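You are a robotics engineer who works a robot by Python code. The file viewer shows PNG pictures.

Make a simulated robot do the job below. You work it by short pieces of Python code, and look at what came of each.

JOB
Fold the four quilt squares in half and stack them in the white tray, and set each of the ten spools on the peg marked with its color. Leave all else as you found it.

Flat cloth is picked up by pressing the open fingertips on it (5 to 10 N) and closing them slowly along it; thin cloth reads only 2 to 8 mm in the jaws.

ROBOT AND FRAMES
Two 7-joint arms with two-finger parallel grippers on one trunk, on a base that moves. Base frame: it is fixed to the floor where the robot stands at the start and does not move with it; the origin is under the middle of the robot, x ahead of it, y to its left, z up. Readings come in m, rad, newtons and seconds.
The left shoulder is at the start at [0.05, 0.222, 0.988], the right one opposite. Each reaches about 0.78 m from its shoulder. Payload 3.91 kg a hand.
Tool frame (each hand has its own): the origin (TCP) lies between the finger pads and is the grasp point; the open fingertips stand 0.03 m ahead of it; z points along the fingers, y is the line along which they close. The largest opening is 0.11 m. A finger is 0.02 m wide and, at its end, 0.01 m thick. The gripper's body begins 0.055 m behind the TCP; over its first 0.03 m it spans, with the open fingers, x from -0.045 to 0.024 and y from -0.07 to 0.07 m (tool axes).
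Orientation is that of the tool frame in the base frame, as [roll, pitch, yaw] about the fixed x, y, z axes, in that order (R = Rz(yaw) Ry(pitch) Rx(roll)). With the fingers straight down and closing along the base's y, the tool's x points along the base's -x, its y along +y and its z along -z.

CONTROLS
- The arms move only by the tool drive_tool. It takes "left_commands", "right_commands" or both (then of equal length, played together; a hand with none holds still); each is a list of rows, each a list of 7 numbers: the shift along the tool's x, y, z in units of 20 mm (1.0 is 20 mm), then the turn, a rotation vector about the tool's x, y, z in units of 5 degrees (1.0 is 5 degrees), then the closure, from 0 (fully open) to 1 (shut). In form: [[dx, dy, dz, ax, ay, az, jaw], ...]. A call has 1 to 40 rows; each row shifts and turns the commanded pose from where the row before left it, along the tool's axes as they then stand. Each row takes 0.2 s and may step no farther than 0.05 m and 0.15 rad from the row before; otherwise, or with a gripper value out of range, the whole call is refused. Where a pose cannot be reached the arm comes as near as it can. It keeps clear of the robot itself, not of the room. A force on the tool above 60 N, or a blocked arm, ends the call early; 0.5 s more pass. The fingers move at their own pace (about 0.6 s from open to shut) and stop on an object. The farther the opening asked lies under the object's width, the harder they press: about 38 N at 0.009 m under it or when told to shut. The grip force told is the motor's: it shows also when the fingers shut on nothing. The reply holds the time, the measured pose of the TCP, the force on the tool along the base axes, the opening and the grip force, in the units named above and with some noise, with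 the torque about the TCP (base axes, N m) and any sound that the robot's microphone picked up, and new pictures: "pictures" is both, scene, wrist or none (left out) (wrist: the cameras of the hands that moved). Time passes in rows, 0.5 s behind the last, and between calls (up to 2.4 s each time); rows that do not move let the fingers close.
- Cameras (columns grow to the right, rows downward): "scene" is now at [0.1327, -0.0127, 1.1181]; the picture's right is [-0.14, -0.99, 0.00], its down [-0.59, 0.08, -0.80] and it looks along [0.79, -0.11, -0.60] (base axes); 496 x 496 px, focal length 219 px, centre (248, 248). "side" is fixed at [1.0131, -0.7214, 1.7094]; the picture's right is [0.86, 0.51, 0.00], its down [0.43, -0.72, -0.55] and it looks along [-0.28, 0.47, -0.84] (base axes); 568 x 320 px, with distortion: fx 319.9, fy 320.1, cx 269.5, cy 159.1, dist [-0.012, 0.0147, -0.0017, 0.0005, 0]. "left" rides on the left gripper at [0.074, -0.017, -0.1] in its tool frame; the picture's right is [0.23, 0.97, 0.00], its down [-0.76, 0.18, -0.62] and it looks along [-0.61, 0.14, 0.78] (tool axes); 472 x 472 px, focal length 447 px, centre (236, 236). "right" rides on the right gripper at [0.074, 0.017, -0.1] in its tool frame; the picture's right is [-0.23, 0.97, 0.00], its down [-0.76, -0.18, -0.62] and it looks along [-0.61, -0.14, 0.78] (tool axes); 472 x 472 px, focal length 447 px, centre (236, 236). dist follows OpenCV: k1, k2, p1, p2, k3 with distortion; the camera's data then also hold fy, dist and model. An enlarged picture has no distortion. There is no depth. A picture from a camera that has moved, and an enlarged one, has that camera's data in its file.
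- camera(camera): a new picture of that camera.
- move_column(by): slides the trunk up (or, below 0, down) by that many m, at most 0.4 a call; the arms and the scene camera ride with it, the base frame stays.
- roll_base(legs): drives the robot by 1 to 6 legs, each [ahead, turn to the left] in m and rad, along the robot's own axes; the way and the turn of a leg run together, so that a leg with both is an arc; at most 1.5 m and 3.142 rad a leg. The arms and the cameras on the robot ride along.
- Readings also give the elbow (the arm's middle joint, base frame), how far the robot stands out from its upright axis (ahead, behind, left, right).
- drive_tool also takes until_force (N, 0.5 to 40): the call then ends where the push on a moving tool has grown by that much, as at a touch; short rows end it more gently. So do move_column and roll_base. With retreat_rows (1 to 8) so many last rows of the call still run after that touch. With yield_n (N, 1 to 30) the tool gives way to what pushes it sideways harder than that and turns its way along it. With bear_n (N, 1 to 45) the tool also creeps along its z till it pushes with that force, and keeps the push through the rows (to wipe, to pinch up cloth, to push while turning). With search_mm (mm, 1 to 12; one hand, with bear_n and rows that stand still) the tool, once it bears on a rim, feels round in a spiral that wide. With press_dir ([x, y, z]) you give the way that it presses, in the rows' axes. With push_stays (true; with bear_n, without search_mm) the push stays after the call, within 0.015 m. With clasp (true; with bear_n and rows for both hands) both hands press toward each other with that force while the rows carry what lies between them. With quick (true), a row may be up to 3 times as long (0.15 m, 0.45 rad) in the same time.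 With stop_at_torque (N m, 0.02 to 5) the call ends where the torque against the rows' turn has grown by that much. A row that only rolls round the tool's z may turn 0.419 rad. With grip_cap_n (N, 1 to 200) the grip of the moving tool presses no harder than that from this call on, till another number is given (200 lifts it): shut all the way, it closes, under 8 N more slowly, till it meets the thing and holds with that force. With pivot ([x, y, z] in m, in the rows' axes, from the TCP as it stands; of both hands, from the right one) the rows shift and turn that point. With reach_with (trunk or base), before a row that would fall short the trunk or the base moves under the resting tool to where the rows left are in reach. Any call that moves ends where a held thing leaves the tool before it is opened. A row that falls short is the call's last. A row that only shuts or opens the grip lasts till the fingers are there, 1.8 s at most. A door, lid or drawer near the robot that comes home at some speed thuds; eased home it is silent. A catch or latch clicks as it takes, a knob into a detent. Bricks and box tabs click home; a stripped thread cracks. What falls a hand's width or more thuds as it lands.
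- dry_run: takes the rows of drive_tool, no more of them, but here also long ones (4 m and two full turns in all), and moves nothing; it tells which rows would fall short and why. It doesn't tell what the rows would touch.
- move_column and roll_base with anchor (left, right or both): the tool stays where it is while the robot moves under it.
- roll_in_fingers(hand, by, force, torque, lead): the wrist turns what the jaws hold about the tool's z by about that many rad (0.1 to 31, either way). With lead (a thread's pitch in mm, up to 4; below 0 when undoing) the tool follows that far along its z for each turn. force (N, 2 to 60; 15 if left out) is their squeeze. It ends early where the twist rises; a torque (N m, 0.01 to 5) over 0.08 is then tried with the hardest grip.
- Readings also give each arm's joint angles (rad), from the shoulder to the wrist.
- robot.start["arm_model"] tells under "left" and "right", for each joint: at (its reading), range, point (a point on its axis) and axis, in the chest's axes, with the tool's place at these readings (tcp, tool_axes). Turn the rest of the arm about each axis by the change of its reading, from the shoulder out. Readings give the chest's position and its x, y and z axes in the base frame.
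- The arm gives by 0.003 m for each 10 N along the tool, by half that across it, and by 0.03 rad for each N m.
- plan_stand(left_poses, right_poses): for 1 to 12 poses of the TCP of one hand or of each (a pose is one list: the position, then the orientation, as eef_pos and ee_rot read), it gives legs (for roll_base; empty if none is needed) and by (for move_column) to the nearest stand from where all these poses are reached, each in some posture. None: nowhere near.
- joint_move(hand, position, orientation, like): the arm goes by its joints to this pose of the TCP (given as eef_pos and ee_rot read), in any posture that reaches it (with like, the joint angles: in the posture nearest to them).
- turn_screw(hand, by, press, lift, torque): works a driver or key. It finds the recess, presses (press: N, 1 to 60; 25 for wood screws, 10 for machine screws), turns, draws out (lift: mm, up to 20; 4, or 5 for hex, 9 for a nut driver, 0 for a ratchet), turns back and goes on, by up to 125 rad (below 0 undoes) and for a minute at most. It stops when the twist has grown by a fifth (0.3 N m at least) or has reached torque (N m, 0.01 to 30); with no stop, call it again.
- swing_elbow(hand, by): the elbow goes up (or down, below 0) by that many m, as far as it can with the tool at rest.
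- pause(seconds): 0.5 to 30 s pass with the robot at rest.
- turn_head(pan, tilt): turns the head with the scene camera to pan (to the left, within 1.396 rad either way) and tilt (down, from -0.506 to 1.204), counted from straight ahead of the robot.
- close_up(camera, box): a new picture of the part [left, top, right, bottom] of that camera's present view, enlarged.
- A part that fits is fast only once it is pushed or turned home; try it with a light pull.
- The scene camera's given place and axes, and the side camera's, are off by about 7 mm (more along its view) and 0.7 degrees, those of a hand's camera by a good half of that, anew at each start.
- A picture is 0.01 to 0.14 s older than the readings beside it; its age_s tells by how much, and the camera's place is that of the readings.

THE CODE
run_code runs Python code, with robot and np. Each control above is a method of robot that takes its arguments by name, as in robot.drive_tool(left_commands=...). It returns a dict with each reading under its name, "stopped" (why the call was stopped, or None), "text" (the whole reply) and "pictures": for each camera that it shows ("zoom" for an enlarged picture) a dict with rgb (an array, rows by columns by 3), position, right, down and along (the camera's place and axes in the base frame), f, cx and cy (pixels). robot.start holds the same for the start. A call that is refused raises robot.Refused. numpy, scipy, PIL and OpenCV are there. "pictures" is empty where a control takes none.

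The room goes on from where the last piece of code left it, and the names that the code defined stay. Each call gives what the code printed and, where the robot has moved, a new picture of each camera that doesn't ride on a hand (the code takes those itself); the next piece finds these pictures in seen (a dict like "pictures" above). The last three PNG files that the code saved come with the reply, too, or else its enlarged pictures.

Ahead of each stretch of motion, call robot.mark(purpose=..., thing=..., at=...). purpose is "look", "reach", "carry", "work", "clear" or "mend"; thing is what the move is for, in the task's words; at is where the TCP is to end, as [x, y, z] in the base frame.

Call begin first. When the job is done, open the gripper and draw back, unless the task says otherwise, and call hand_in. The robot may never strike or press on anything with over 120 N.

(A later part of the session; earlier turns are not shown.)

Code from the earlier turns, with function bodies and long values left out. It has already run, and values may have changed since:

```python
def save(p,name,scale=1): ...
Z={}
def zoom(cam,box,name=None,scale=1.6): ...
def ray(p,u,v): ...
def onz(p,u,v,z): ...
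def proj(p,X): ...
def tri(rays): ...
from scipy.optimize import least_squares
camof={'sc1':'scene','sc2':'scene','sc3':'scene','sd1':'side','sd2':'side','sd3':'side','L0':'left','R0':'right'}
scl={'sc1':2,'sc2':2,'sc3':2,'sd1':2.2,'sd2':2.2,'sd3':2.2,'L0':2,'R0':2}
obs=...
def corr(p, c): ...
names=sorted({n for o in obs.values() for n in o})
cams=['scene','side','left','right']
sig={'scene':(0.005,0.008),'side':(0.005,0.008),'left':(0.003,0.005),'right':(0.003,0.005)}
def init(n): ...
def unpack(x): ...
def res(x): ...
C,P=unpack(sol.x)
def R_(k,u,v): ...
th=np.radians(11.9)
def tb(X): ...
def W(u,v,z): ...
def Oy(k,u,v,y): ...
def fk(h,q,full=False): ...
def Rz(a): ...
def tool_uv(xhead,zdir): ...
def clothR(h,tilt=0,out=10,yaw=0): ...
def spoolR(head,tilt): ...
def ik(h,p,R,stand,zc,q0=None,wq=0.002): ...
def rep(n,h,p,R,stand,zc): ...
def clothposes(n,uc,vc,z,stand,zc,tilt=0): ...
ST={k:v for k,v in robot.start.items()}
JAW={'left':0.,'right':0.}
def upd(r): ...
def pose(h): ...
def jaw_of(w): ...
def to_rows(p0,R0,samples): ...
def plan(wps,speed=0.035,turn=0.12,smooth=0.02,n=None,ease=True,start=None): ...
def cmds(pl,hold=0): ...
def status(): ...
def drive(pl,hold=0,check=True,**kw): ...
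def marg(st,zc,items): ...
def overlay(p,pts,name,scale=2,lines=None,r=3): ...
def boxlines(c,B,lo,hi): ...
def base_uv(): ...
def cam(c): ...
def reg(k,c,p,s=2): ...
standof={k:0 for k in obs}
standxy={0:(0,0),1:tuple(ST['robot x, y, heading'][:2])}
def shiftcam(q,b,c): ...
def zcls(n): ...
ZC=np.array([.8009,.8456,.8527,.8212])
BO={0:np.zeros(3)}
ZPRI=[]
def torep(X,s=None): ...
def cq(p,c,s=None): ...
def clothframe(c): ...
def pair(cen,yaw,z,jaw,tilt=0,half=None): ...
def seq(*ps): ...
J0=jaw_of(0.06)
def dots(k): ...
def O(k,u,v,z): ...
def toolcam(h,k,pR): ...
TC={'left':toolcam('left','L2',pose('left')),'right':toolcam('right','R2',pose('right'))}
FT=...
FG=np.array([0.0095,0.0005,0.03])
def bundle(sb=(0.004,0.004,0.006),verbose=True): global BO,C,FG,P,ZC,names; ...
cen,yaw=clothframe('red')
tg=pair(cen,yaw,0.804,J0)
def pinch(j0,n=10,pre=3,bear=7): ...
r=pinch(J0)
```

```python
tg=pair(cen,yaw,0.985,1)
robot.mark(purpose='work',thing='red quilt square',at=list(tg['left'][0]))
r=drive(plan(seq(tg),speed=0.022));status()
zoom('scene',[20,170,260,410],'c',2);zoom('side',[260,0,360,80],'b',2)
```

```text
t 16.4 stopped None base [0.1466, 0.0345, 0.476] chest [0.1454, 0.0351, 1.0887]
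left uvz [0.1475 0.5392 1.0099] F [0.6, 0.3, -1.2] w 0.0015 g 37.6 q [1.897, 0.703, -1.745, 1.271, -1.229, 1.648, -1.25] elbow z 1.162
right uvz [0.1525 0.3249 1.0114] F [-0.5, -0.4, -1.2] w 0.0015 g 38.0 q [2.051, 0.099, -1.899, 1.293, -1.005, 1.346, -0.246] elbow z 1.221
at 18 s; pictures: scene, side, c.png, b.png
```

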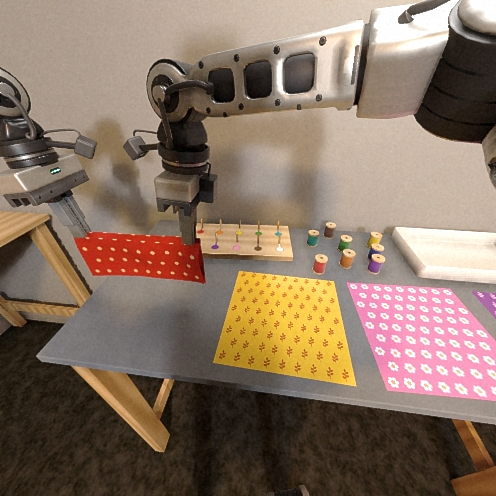

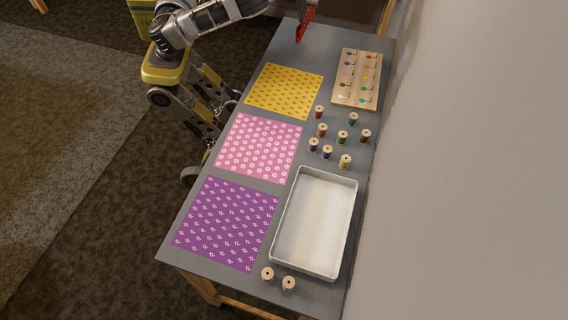

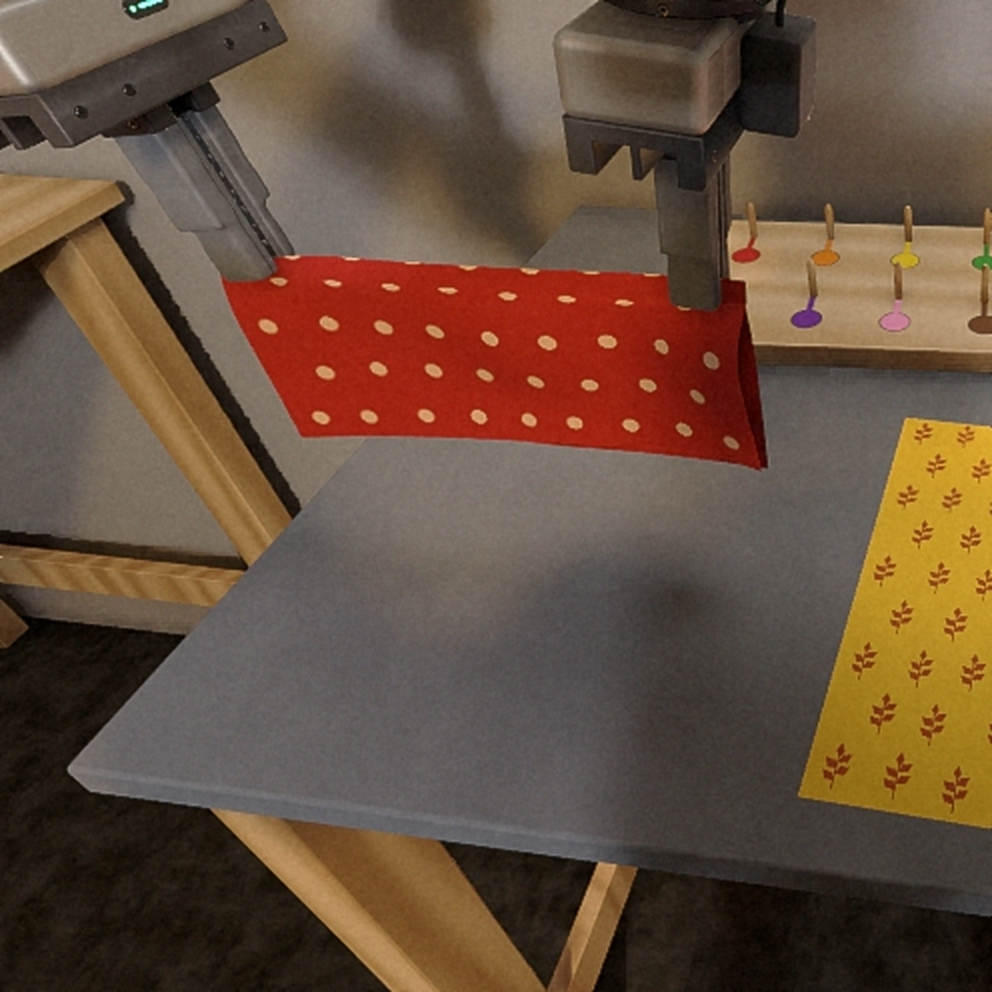

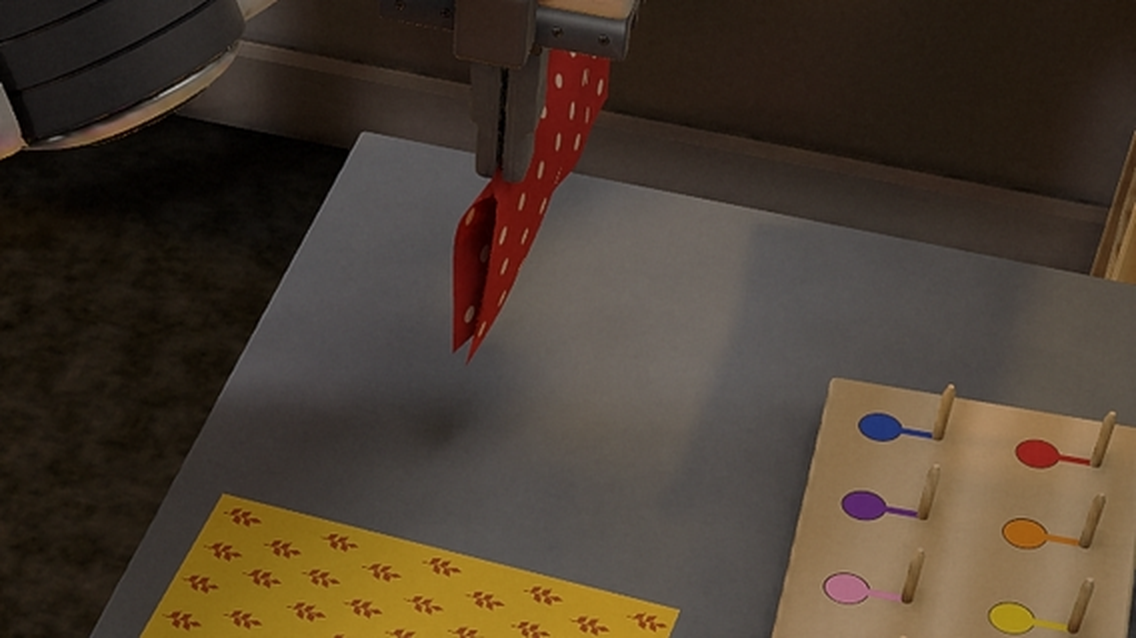

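```python
reg('c','scene',Z['c']);reg('b','side',Z['b']);standof['c']=1
def R_(k,u,v): return ray(cq(Z[k],camof[k],standof.get(k,0)),u/scl[k],v/scl[k])
for a,b in[((762,467),(454,352)),((768,467),(468,365))]:
    X,e=tri([R_('c',*a),R_('b',*b)]);print(tb(X),e)
tray={n:tb(O('sd5',*uv,0.844)) for n,uv in {'NL':(563,45),'FL':(848,124),'FR':(743,607),'NR':(410,489)}.items()};print(tray)
def simlegs(b,legs,N=10):
    u,v,a=b[0],b[1],np.radians(b[2]);path=[]
    for d,t in legs:
        for i in range(N):
            a+=t/N/2;u+=d/N*np.cos(a);v+=d/N*np.sin(a);a+=t/N/2;path.append((u,v,a))
    return np.array(path)
b=base_uv();goal=np.array([-0.155,-0.145,-4.])
def mk(x): return [[x[0],np.radians(x[1]-b[2])],[x[2],0],[0.12,np.radians(goal[2]-x[1])]]
def f(x): return simlegs(b,mk([0.0,x[0],x[1]]))[-1][:2]-goal[:2]
s=least_squares(f,[-80,0.25]);legs=mk([0.,*s.x]);print(b,legs)
path=simlegs(b,legs)
body=np.array([[0.04,0.15],[0.04,-0.15],[-0.05,0.2],[-0.22,0.2],[-0.29,0.15]])
print('max u of trunk',max((p[0]+body[:,0]*np.cos(p[2])-body[:,1]*np.sin(p[2])).max() for p in path))
x,y,a=ST['robot x, y, heading'];hl=[Rz(-a)@(pose(h)[0]-[x,y,0]) for h in('left','right')];print(hl)
for p in path[::3]: print(np.round([p[0],p[1],np.degrees(p[2])],2),[np.round((Rz(p[2])@k)[:2]+p[:2],2) for k in hl])
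```

```text
[0.1396 0.3091 0.8887] [np.float64(0.00025042683764636513), np.float64(0.0002504268376464384)]
[0.1469 0.3094 0.882 ] [np.float64(0.00036202155120506707), np.float64(0.00036202155120500847)]
{'NL': array([ 0.3107, -0.2048,  0.844 ]), 'FL': array([ 0.4998, -0.2024,  0.844 ]), 'FR': array([ 0.5019, -0.5152,  0.844 ]), 'NR': array([ 0.3127, -0.5146,  0.844 ])}
[-0.2926  0.1647 15.3728] [[0.0, np.float64(-1.6198519740883528)], [np.float64(0.24240145268939228), 0], [0.12, np.float64(1.281732984995905)]]
max u of trunk -0.05557199020985598
[array([0.5237, 0.2444, 1.0099]), array([0.4717, 0.0365, 1.0114])]
[-0.29  0.16  6.09] [array([0.2 , 0.46]), array([0.17, 0.25])]
[ -0.29   0.16 -21.75] [array([0.28, 0.2 ]), array([0.16, 0.02])]
[ -0.29   0.16 -49.59] [array([ 0.23, -0.08]), array([ 0.04, -0.17])]
[ -0.29   0.16 -77.44] [array([ 0.06, -0.29]), array([-0.15, -0.29])]
[ -0.28   0.09 -77.44] [array([ 0.08, -0.36]), array([-0.14, -0.36])]
[ -0.26   0.02 -77.44] [array([ 0.09, -0.44]), array([-0.12, -0.43])]
[ -0.25  -0.05 -77.44] [array([ 0.11, -0.51]), array([-0.11, -0.5 ])]
[ -0.23  -0.09 -62.75] [array([ 0.23, -0.45]), array([ 0.02, -0.5 ])]
[ -0.21  -0.12 -40.72] [array([ 0.35, -0.28]), array([ 0.17, -0.4 ])]
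[ -0.18  -0.14 -18.69] [array([ 0.4 , -0.08]), array([ 0.28, -0.26])]
at 18 s; pictures: none, as the robot has not moved
```

```python
robot.mark(purpose='carry',thing='red quilt square',at=list(W(.45,-.256,1.0)))
legs=[[float(a),float(b)] for a,b in legs]
r=upd(robot.roll_base(legs=legs));print(r['text']);print(base_uv());status()
```

```text
t: 27.1
left_eef_pos: [0.8322, 0.0443, 1.0096]
left_ee_rot: [3.136, -0.122, -1.712]
left_wrist_force: [0.5, -0.3, -2.2]
left_torque: [-0.07, -0.01, -0.18]
left_width: 0.0015
left_grip_force: 38.0
left_joint angles: [1.895, 0.703, -1.744, 1.269, -1.23, 1.649, -1.243]
left_elbow: [0.572, 0.176, 1.162]
right_eef_pos: [0.8005, -0.1674, 1.0109]
right_ee_rot: [-3.14, -0.12, 1.424]
right_wrist_force: [0.8, 0.4, 0.1]
right_torque: [-0.05, 0.19, -0.11]
right_width: 0.0015
right_grip_force: 38.2
right_joint angles: [2.049, 0.101, -1.897, 1.295, -1.005, 1.346, -0.244]
right_elbow: [0.673, -0.45, 1.22]
trunk travel left (down, up): [-0.331, 0.152]
robot x, y, heading: [0.3367, -0.2453, 0.098]
stands out: [0.59, 0.29, 0.46, 0.3]
chest position: [0.3341, -0.2489, 1.0887]
chest axes: [[0.9951, 0.0987, -0.0001], [-0.0987, 0.9951, 0.0], [0.0001, 0.0001, 1.0]]
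head pan, tilt: [-0.136, 0.642]
[-0.1643 -0.1483 -6.285 ]
t 27.1 stopped None base [0.3367, -0.2453, 0.098] chest [0.3341, -0.2489, 1.0887]
left uvz [0.3803 0.0329 1.0096] F [0.5, -0.3, -2.2] w 0.0015 g 38.0 q [1.895, 0.703, -1.744, 1.269, -1.23, 1.649, -1.243] elbow z 1.162
right uvz [ 0.3056 -0.1677  1.0109] F [0.8, 0.4, 0.1] w 0.0015 g 38.2 q [2.049, 0.101, -1.897, 1.295, -1.005, 1.346, -0.244] elbow z 1.22
at 27 s; pictures: scene, side
```

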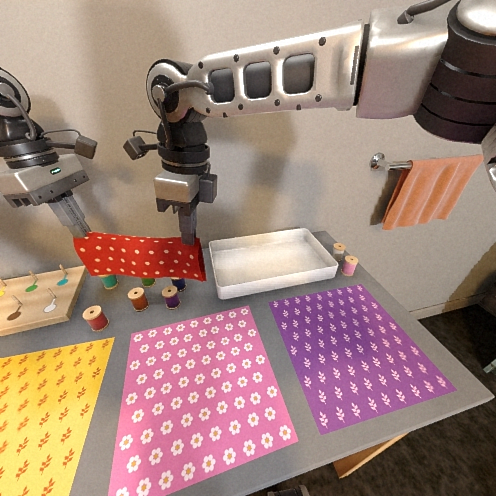

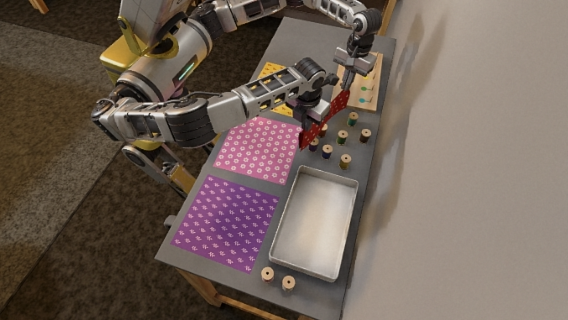

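```python
standxy[2]=tuple(ST['robot x, y, heading'][:2]);BO[2]=np.zeros(3);CUR=2
reg('sc6','scene',zoom('scene',[195,190,375,370]));reg('sc7','scene',zoom('scene',[0,220,200,420]));reg('sc8','scene',zoom('scene',[280,280,490,490]))
pts=[P[n] for n in names if not n.startswith('rd')]
trl=[[W(*tray[n]) for n in['NL','FL','FR','NR','NL']]]
for k in['sc6','sc7','sc8']: standof[k]=2;overlay(cq(Z[k],'scene'),pts,k+'.png',2,trl,r=6)
```

```text
at 27 s; pictures: sc6.png, sc7.png, sc8.png
```

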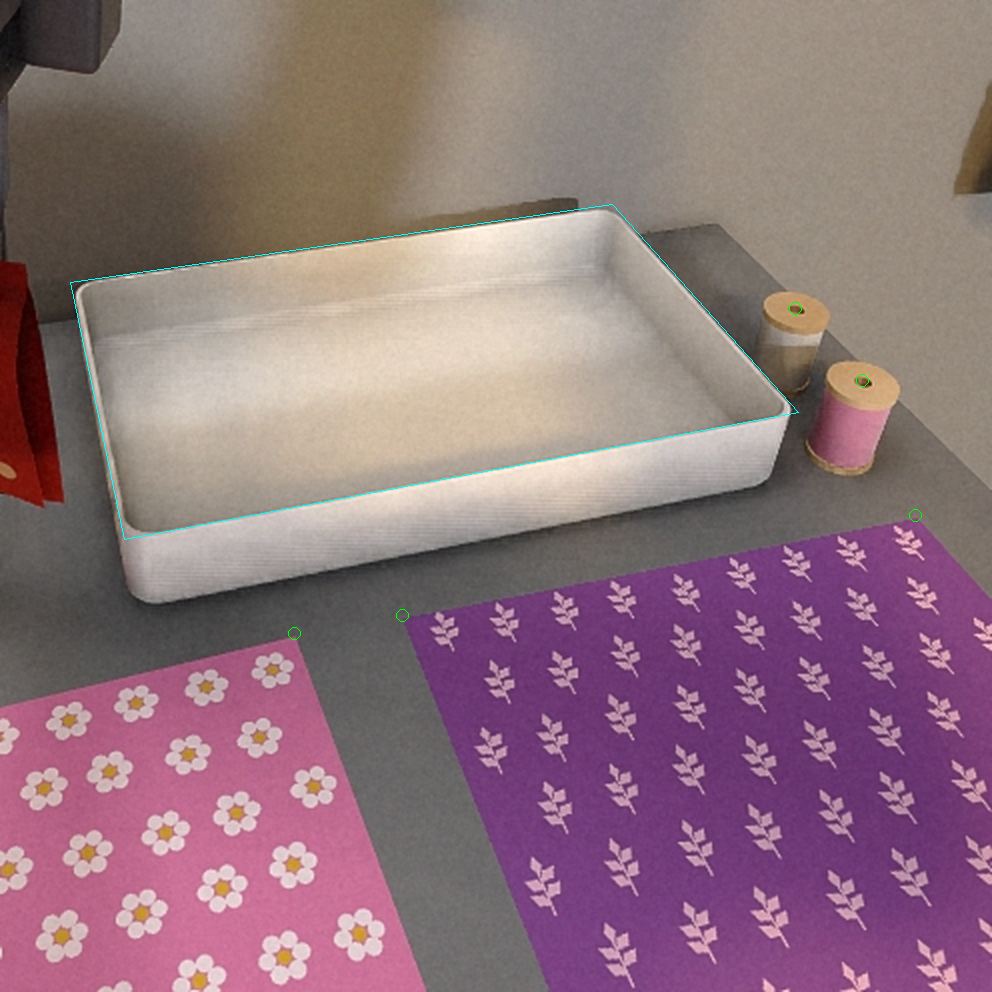

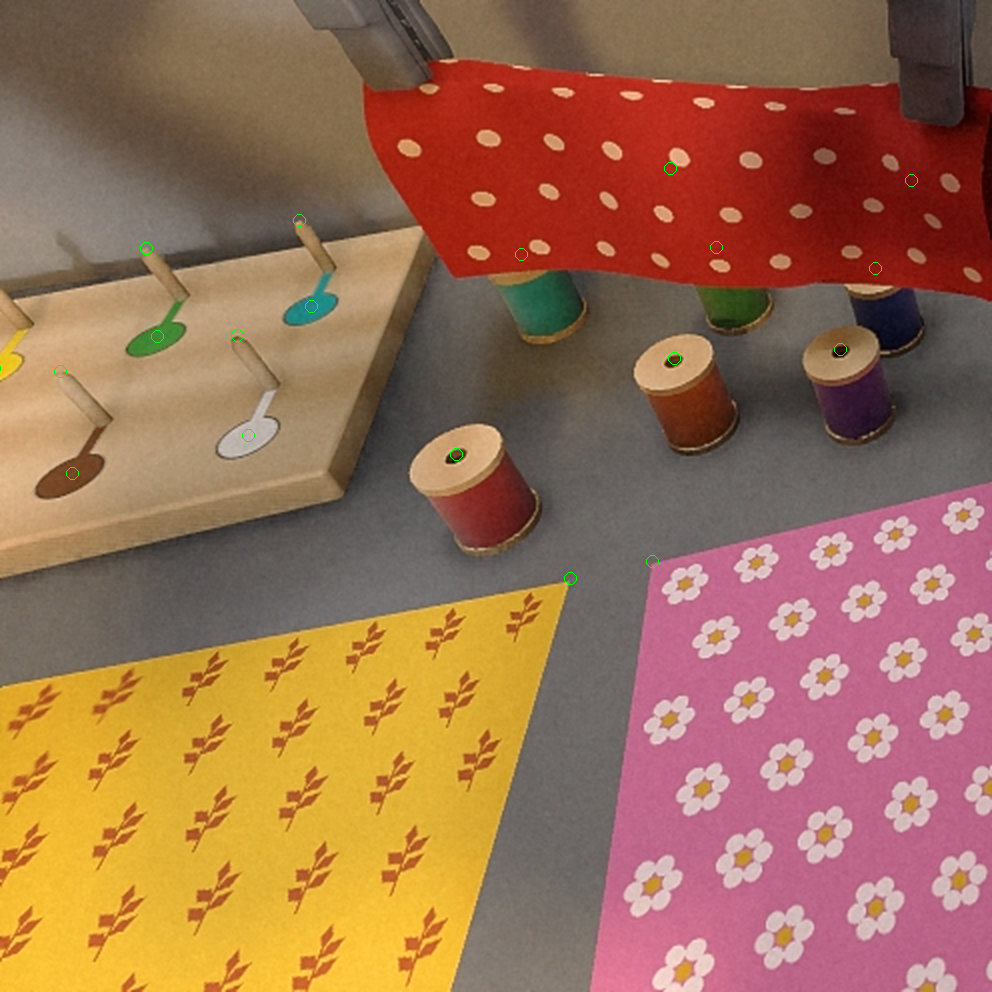

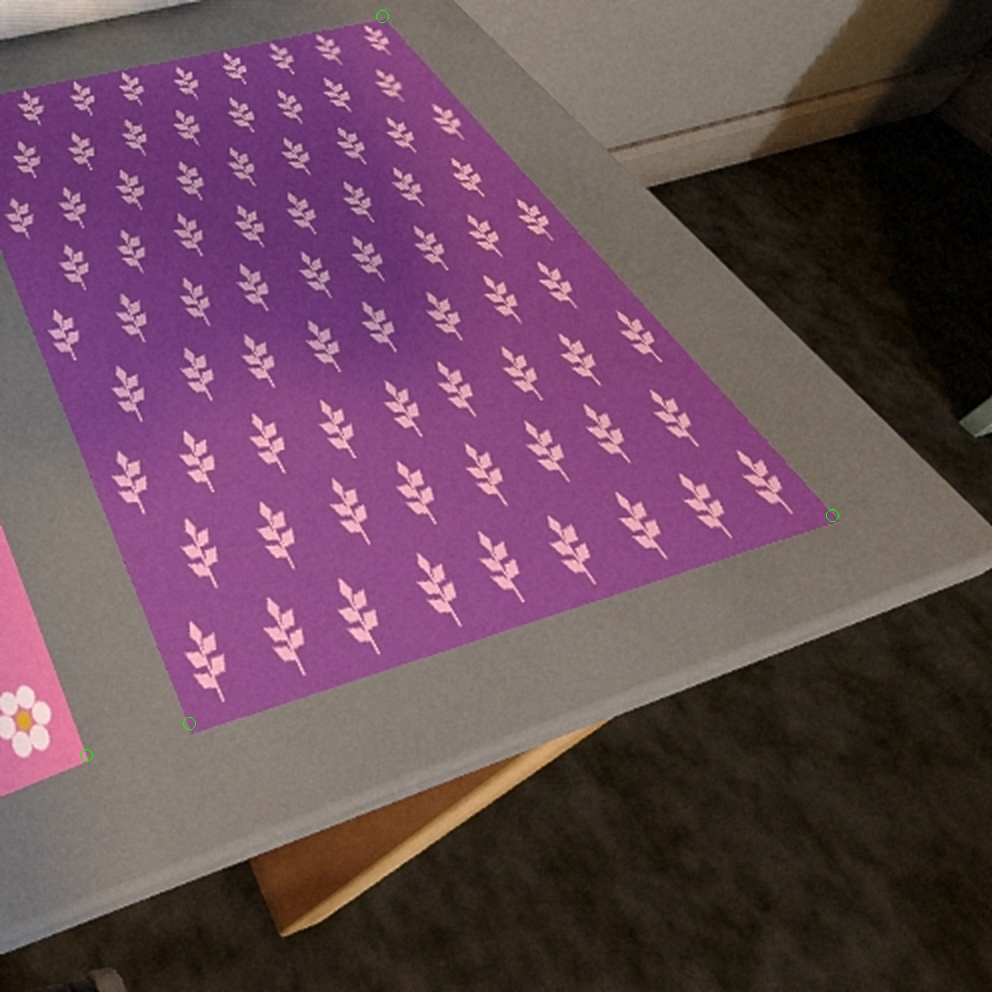

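```python
obs['sc6']={'s_white':(797,310),'s_pink':(864,382),'pur_fr':(916,518),'pur_fl':(404,619),'pnk_fr':(297,637)}
obs['sc7']={'s_red':(455,457),'s_orange':(673,360),'s_purple':(840,351),'yel_fr':(569,582),'pnk_fl':(652,565),'d_white':(248,437.5),'d_brown':(70,475),'d_green':(156,338.5),'d_teal':(310.5,308.5)}
obs['sc8']={'pur_nl':(192,733),'pur_nr':(834,522),'pur_fr':(384,19),'pnk_nr':(87,762)}
bundle(sb=(0.001,0.001,0.001))
TV=-0.359;TY=th+np.radians(0.3)
def tp(u,z,jaw=1,tilt=22): return pair(W(u,TV,0),TY,z,jaw,tilt)
pl=plan(seq(pair(W(.43,TV+0.03,0),TY,0.98,1,16),tp(.46,0.955),tp(.462,0.92)),speed=0.032,turn=0.1,smooth=0.02)
print(len(pl['left']),[round(np.linalg.norm(a[0]+.03*a[1][:,2]-b[0]-.03*b[1][:,2]),3) for a,b in zip(pl['left'],pl['right'])])
robot.mark(purpose='carry',thing='red quilt square',at=list(pl['left'][-1][0]))
r=drive(pl);status()
zoom('scene',[185,140,385,340],'c',2);zoom('side',[250,150,380,300],'b',2)
```

```text
cost 37.183409607723036 n 471 
C {'scene': array([0.0091, 0.007 , 0.0091, 0.0048, 0.0011, 0.004 ]), 'side': array([ 0.0037,  0.0004,  0.0033,  0.0024, -0.0061, -0.0014]), 'left': array([-0.0065, -0.0015, -0.0024, -0.0085, -0.0003,  0.0012]), 'right': array([ 0.    ,  0.0026,  0.005 ,  0.0016,  0.0005, -0.0018])} 
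ZC [0.7996 0.8443 0.8513 0.8199] [0.0012 0.0012 0.0012 0.0012] FG [0.0095 0.0009 0.0296] 
BO {0: array([0., 0., 0.]), 1: array([-0.0002,  0.0007,  0.0005]), 2: array([ 0.0007, -0.    ,  0.0004])} [0.0005 0.0006 0.0008 0.0007 0.0006 0.0007] 
bad [('sd2', 'pnk_nl', array([ 1.6, -0.4])), ('left', np.float64(1.0)), ('right', np.float64(1.0))]
14 [np.float64(0.206), np.float64(0.205), np.float64(0.204), np.float64(0.204), np.float64(0.203), np.float64(0.203), np.float64(0.203), np.float64(0.204), np.float64(0.204), np.float64(0.205), np.float64(0.206), np.float64(0.206), np.float64(0.206), np.float64(0.206)]
t 30.7 stopped None base [0.3368, -0.2453, 0.098] chest [0.3341, -0.249, 1.0884]
left uvz [ 0.4495 -0.2526  0.9469] F [1.4, 1.4, -1.7] w 0.0015 g 38.1 q [1.733, -0.077, -1.805, 0.775, -1.529, 1.194, -0.602] elbow z 1.131
right uvz [ 0.4506 -0.4656  0.9474] F [-0.7, 0.1, 0.0] w 0.0015 g 38.3 q [1.792, 0.564, -1.911, 0.988, -1.274, 1.091, -1.333] elbow z 1.139
at 31 s; pictures: scene, side, c.png, b.png
```

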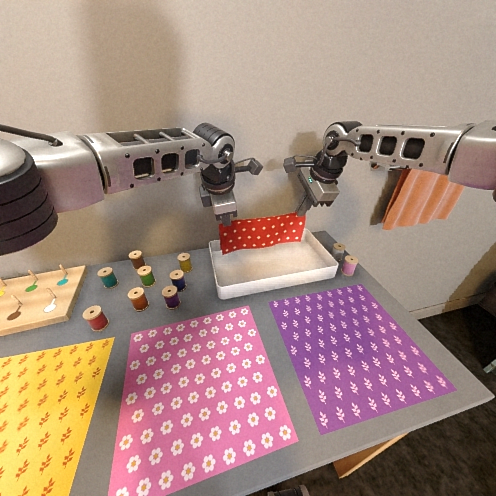

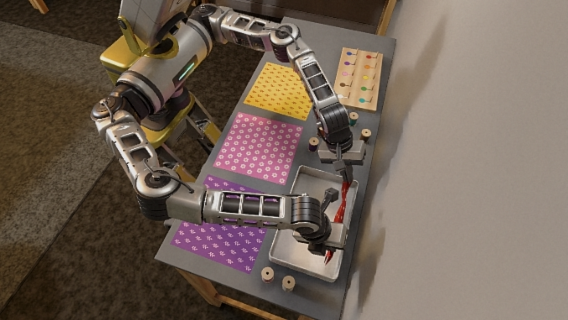

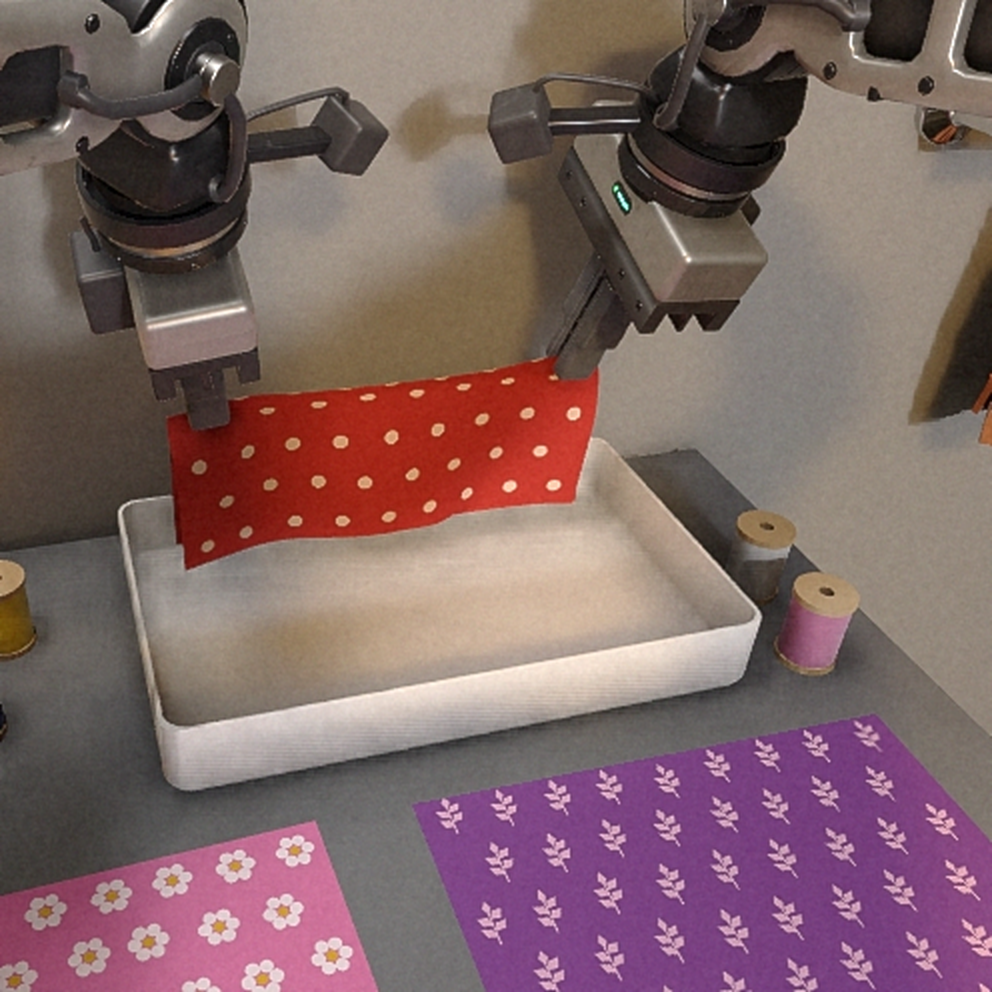

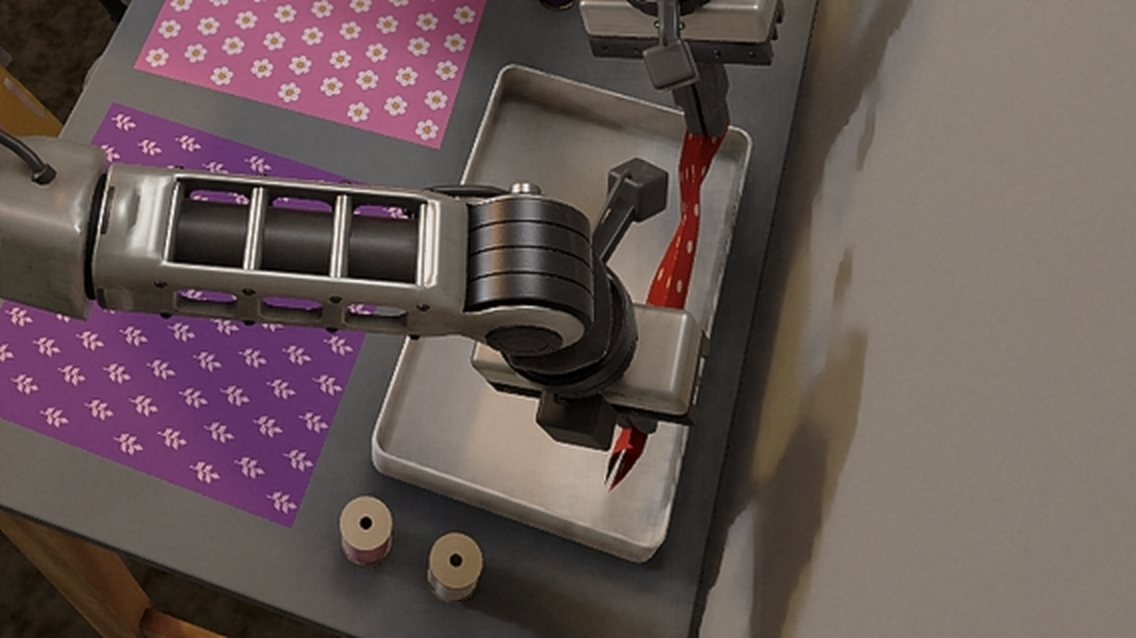

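```python
pl=plan(seq(tp(.463,0.904),tp(.44,0.889),tp(.405,0.862),tp(.362,0.822)),speed=0.013,smooth=0.005)
robot.mark(purpose='carry',thing='red quilt square',at=list(pl['left'][-1][0]))
r=drive(pl);status()
zoom('scene',[195,180,365,350],'c',2);zoom('side',[250,150,380,300],'b',2);save(cam('left'),'a.png',1.5)
```

```text
t 34.5 stopped None base [0.3368, -0.2453, 0.098] chest [0.3341, -0.249, 1.0887]
left uvz [ 0.3497 -0.2518  0.8505] F [0.6, 1.4, -1.0] w 0.0015 g 38.0 q [1.719, 0.056, -1.993, 1.372, -1.731, 1.025, -0.061] elbow z 1.125
right uvz [ 0.3506 -0.4653  0.8495] F [-0.5, 1.0, -0.3] w 0.0015 g 38.7 q [1.782, 0.859, -2.093, 1.578, -1.548, 0.826, -0.988] elbow z 1.123
at 35 s; pictures: scene, side, c.png, b.png, a.png
```

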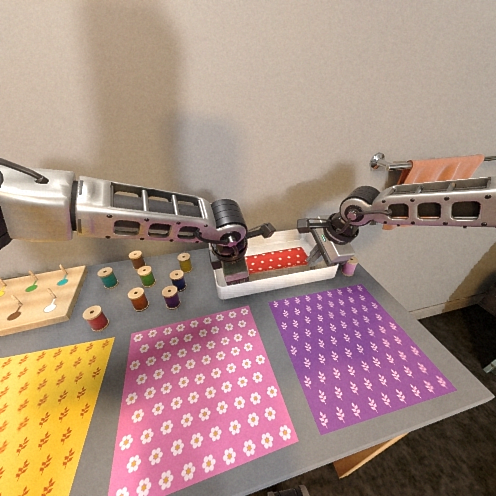

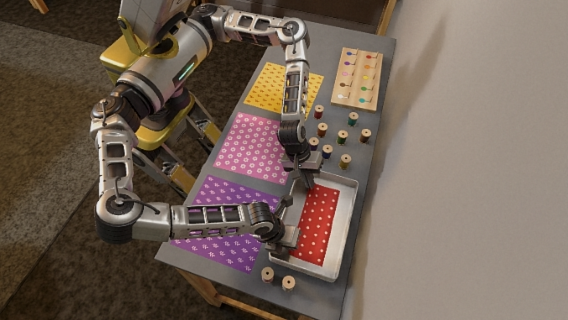

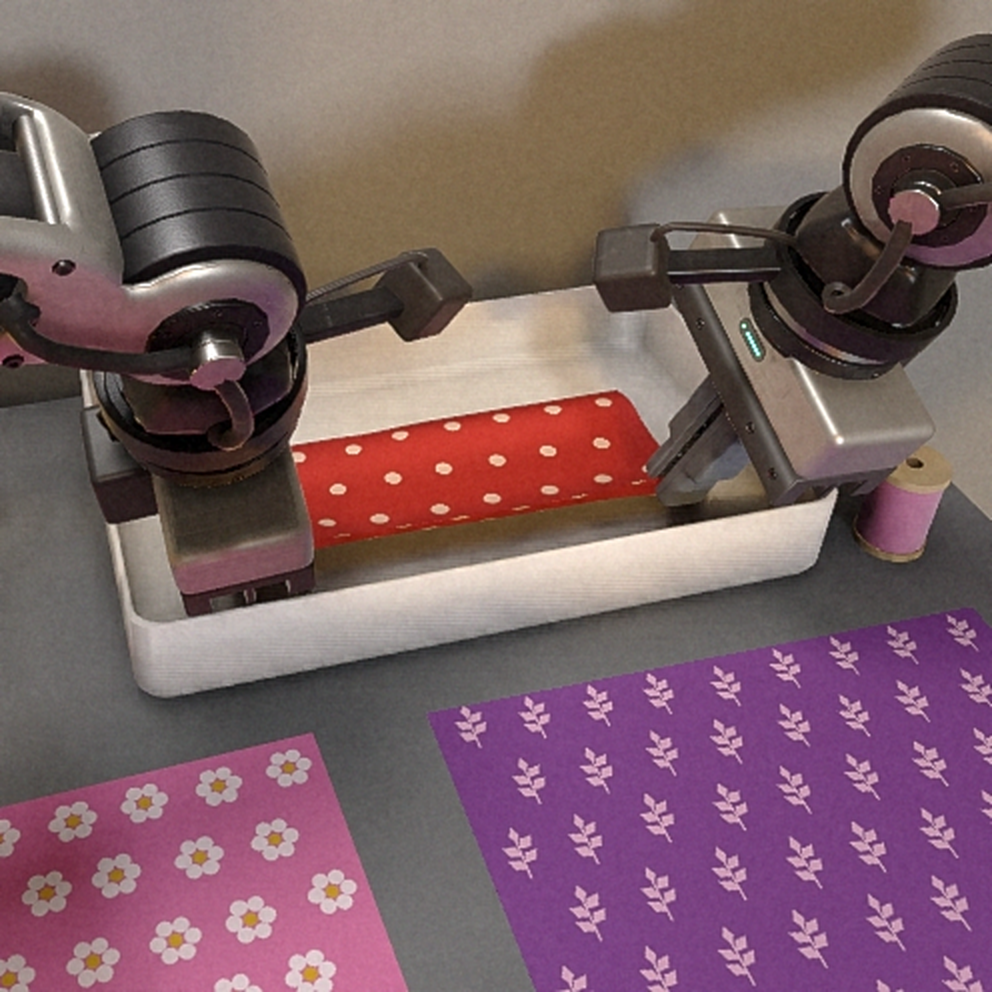

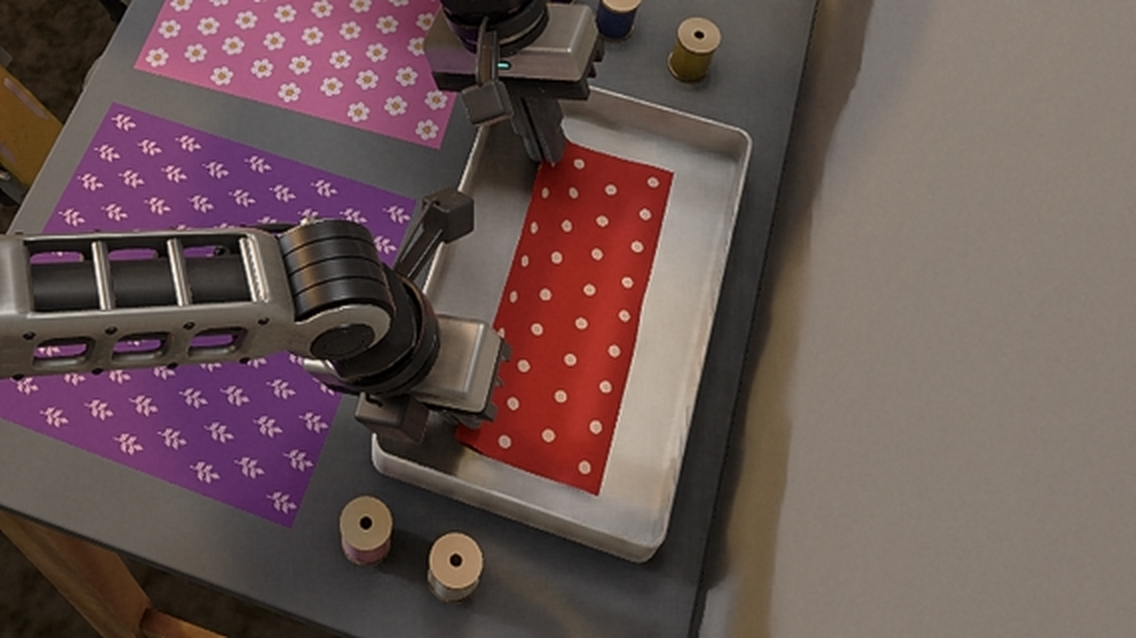

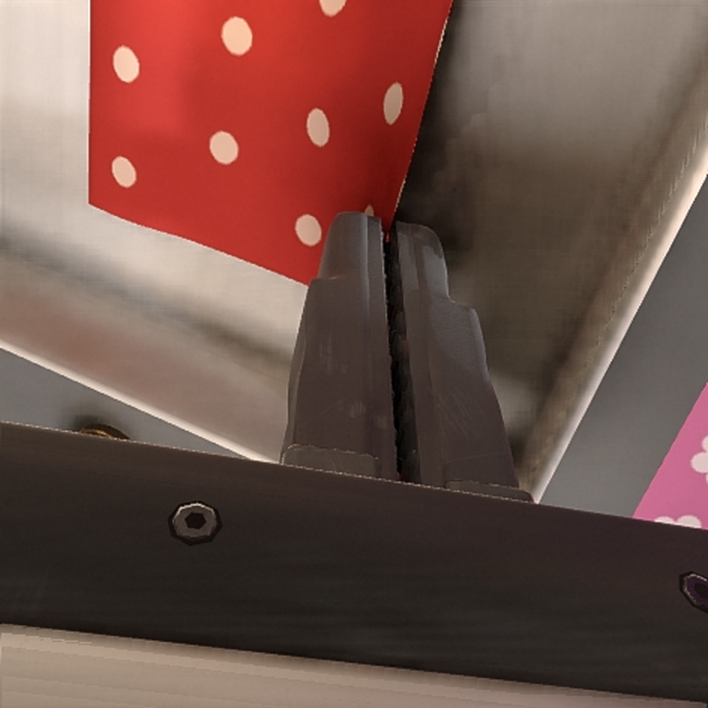

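```python
def release(u,z,w=0.022):
    j=jaw_of(w)
    rows=[[0,0,0,0,0,0,j]]*2
    upd(robot.drive_tool(left_commands=rows,right_commands=rows,pictures='none'));JAW['left']=JAW['right']=j
    return j
pl0=plan(seq(tp(.358,0.865,jaw_of(.022)),pair(W(.32,TV+0.02,0),TY,0.915,jaw_of(.03),16)),speed=0.025,smooth=0.01)
robot.mark(purpose='clear',thing='red quilt square',at=list(pl0['left'][-1][0]))
def with_open(pl,w=0.022,n=3):
    j=jaw_of(w);return {h:[(*pose(h),j)]*n+[(p,R,min(jj,j)) for p,R,jj in s] for h,s in pl.items()}
r=drive(with_open(pl0));status()
zoom('scene',[195,180,365,350],'c',2);zoom('side',[250,150,380,300],'b',2);save(cam('left'),'a.png',1.5)
```

```text
t 37.6 stopped None base [0.3368, -0.2453, 0.098] chest [0.334, -0.249, 1.0886]
left uvz [ 0.3103 -0.2331  0.9437] F [0.9, 1.1, -2.0] w 0.0304 g 0.0 q [1.887, 0.171, -1.847, 1.538, -1.513, 1.218, -0.112] elbow z 1.176
right uvz [ 0.3116 -0.4467  0.9438] F [-0.7, 0.0, -1.0] w 0.0307 g 0.1 q [2.004, 0.909, -2.037, 1.714, -1.388, 1.119, -0.958] elbow z 1.163
at 38 s; pictures: scene, side, c.png, b.png, a.png
```

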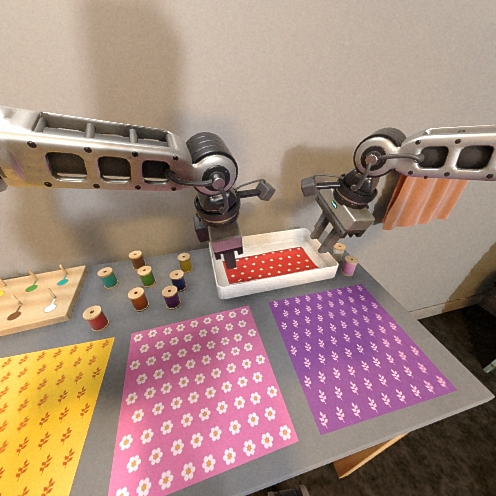

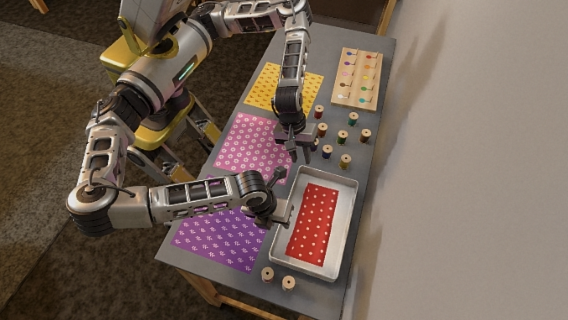

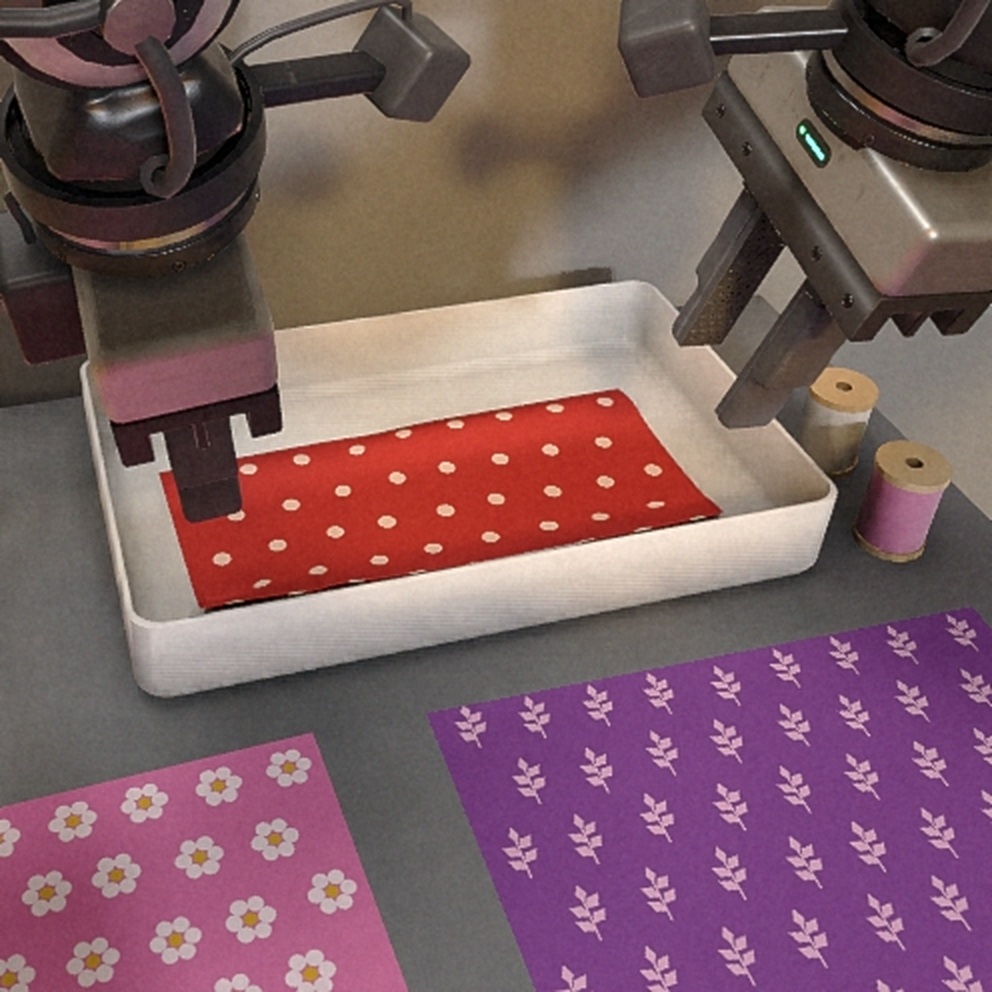

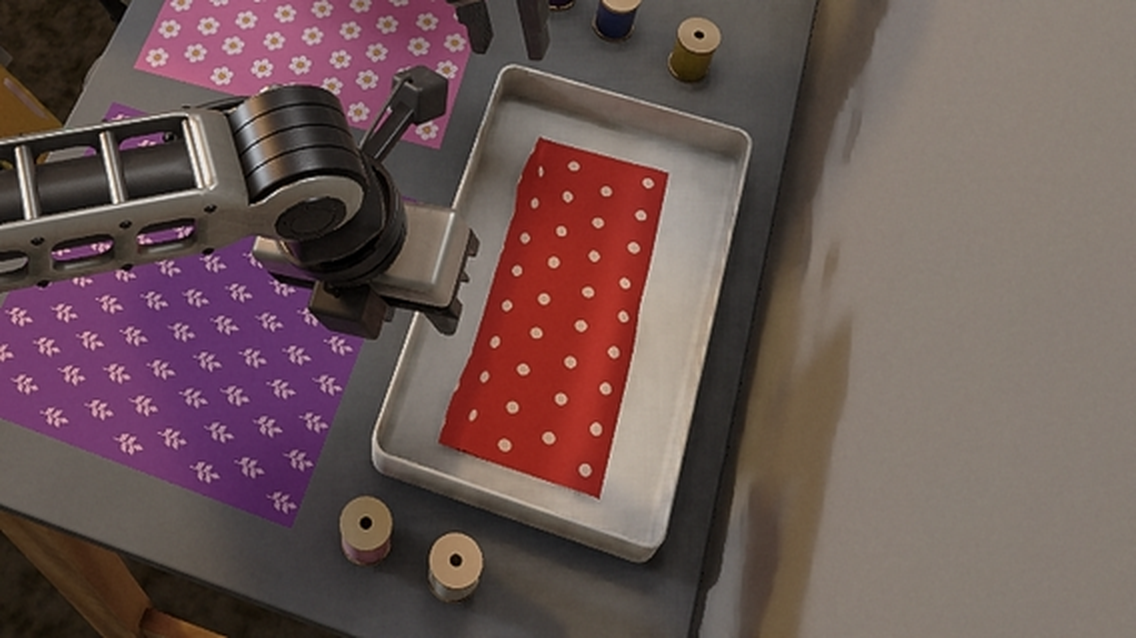

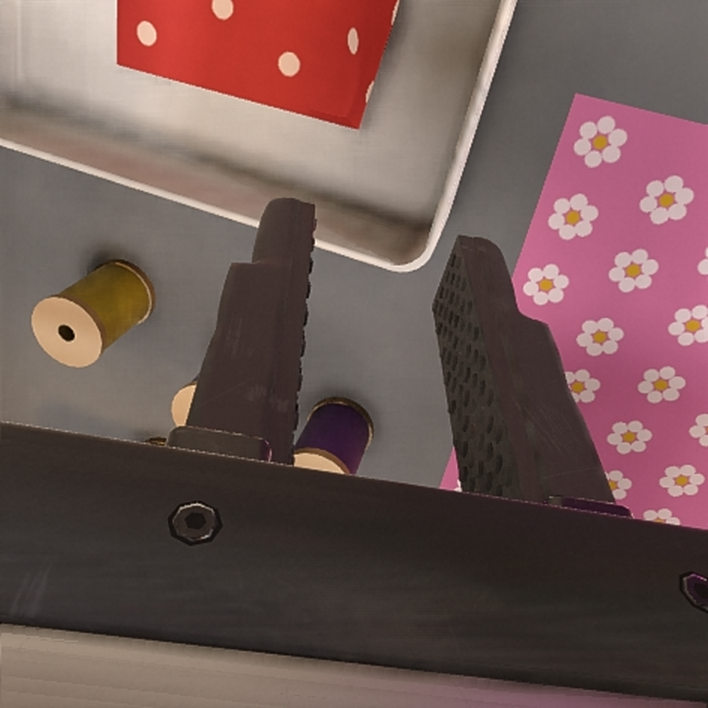

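```python
reg('b','side',Z['b']);reg('c','scene',Z['c']);standof['c']=2
for a,b in[((160,473),(668,172)),((619,389),(601,498)),((720,514),(440,443)),((200,607),(539,138))]:
    X,e=tri([R_('c',*a),R_('b',*b)]);print(tb(X),np.round(e[0],4))
cen,yaw=clothframe('yel');print(tb(cen),np.degrees(yaw-th))
def approach(c,via=None):
    cen,yaw=clothframe(c)
    w=([] if via is None else via)+[pair(cen,yaw,0.85,J0),pair(cen,yaw,0.805,J0)]
    return plan(seq(*w),speed=0.036,turn=0.12,smooth=0.015)
pl=approach('yel',[pair(W(.22,-0.1,0),yaw,0.92,J0,5)]);print(len(pl['left']))
print(robot.dry_run(**cmds(pl))['text'])
up=plan(seq(pair(cen,yaw,0.97,1)),start={h:pl[h][-1][:2] for h in pl})
print(robot.dry_run(**cmds({h:pl[h]+up[h] for h in pl}))['text'])
b=base_uv();clothposes('yel',.15,.146,.8,b,1.088)
```

```text
[ 0.4496 -0.2339  0.8044] 0.0003
[ 0.4599 -0.4826  0.8032] 0.001
[ 0.351  -0.4832  0.8072] 0.0002
[ 0.3517 -0.2375  0.8069] 0.0011
[0.1503 0.1422 0.7996] -1.7243816904756668
18
every row is in reach
every row is in reach
yel           l err 0.000 0.00 margin 0.45 j4 d 0.335 q [ 1.71  1.86 -1.93  2.06 -1.55  1.33 -1.27] el [-0.02  0.51 -0.02]
yel           r err 0.000 0.00 margin 0.06 j2 d 0.481 q [ 1.35 -0.34 -1.62  1.36 -1.79  1.38  0.03] el [ 0.32 -0.1  -0.06]
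at 38 s; pictures: scene, side
```

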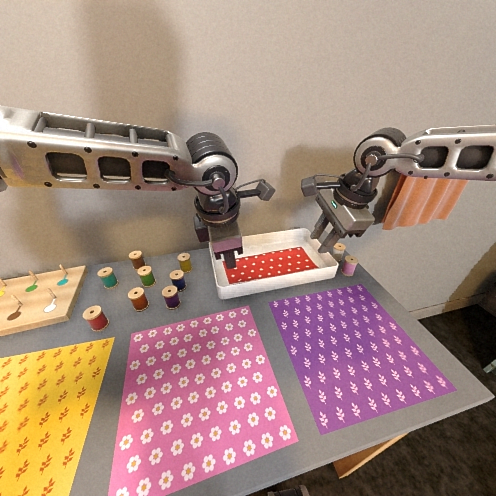

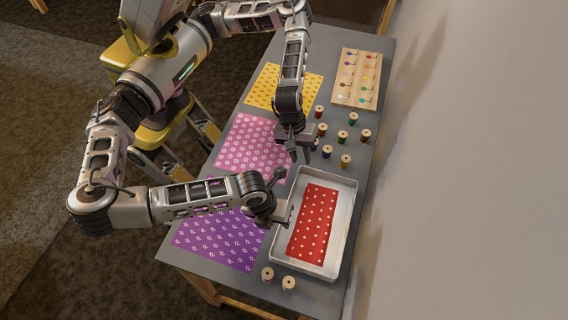

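```python
zoom('side',[280,240,335,275],'a',2);zoom('scene',[275,235,330,290],'c',2);zoom('left',[50,0,290,140],'d',2)
```

```text
at 38 s; pictures: a.png, c.png, d.png
```

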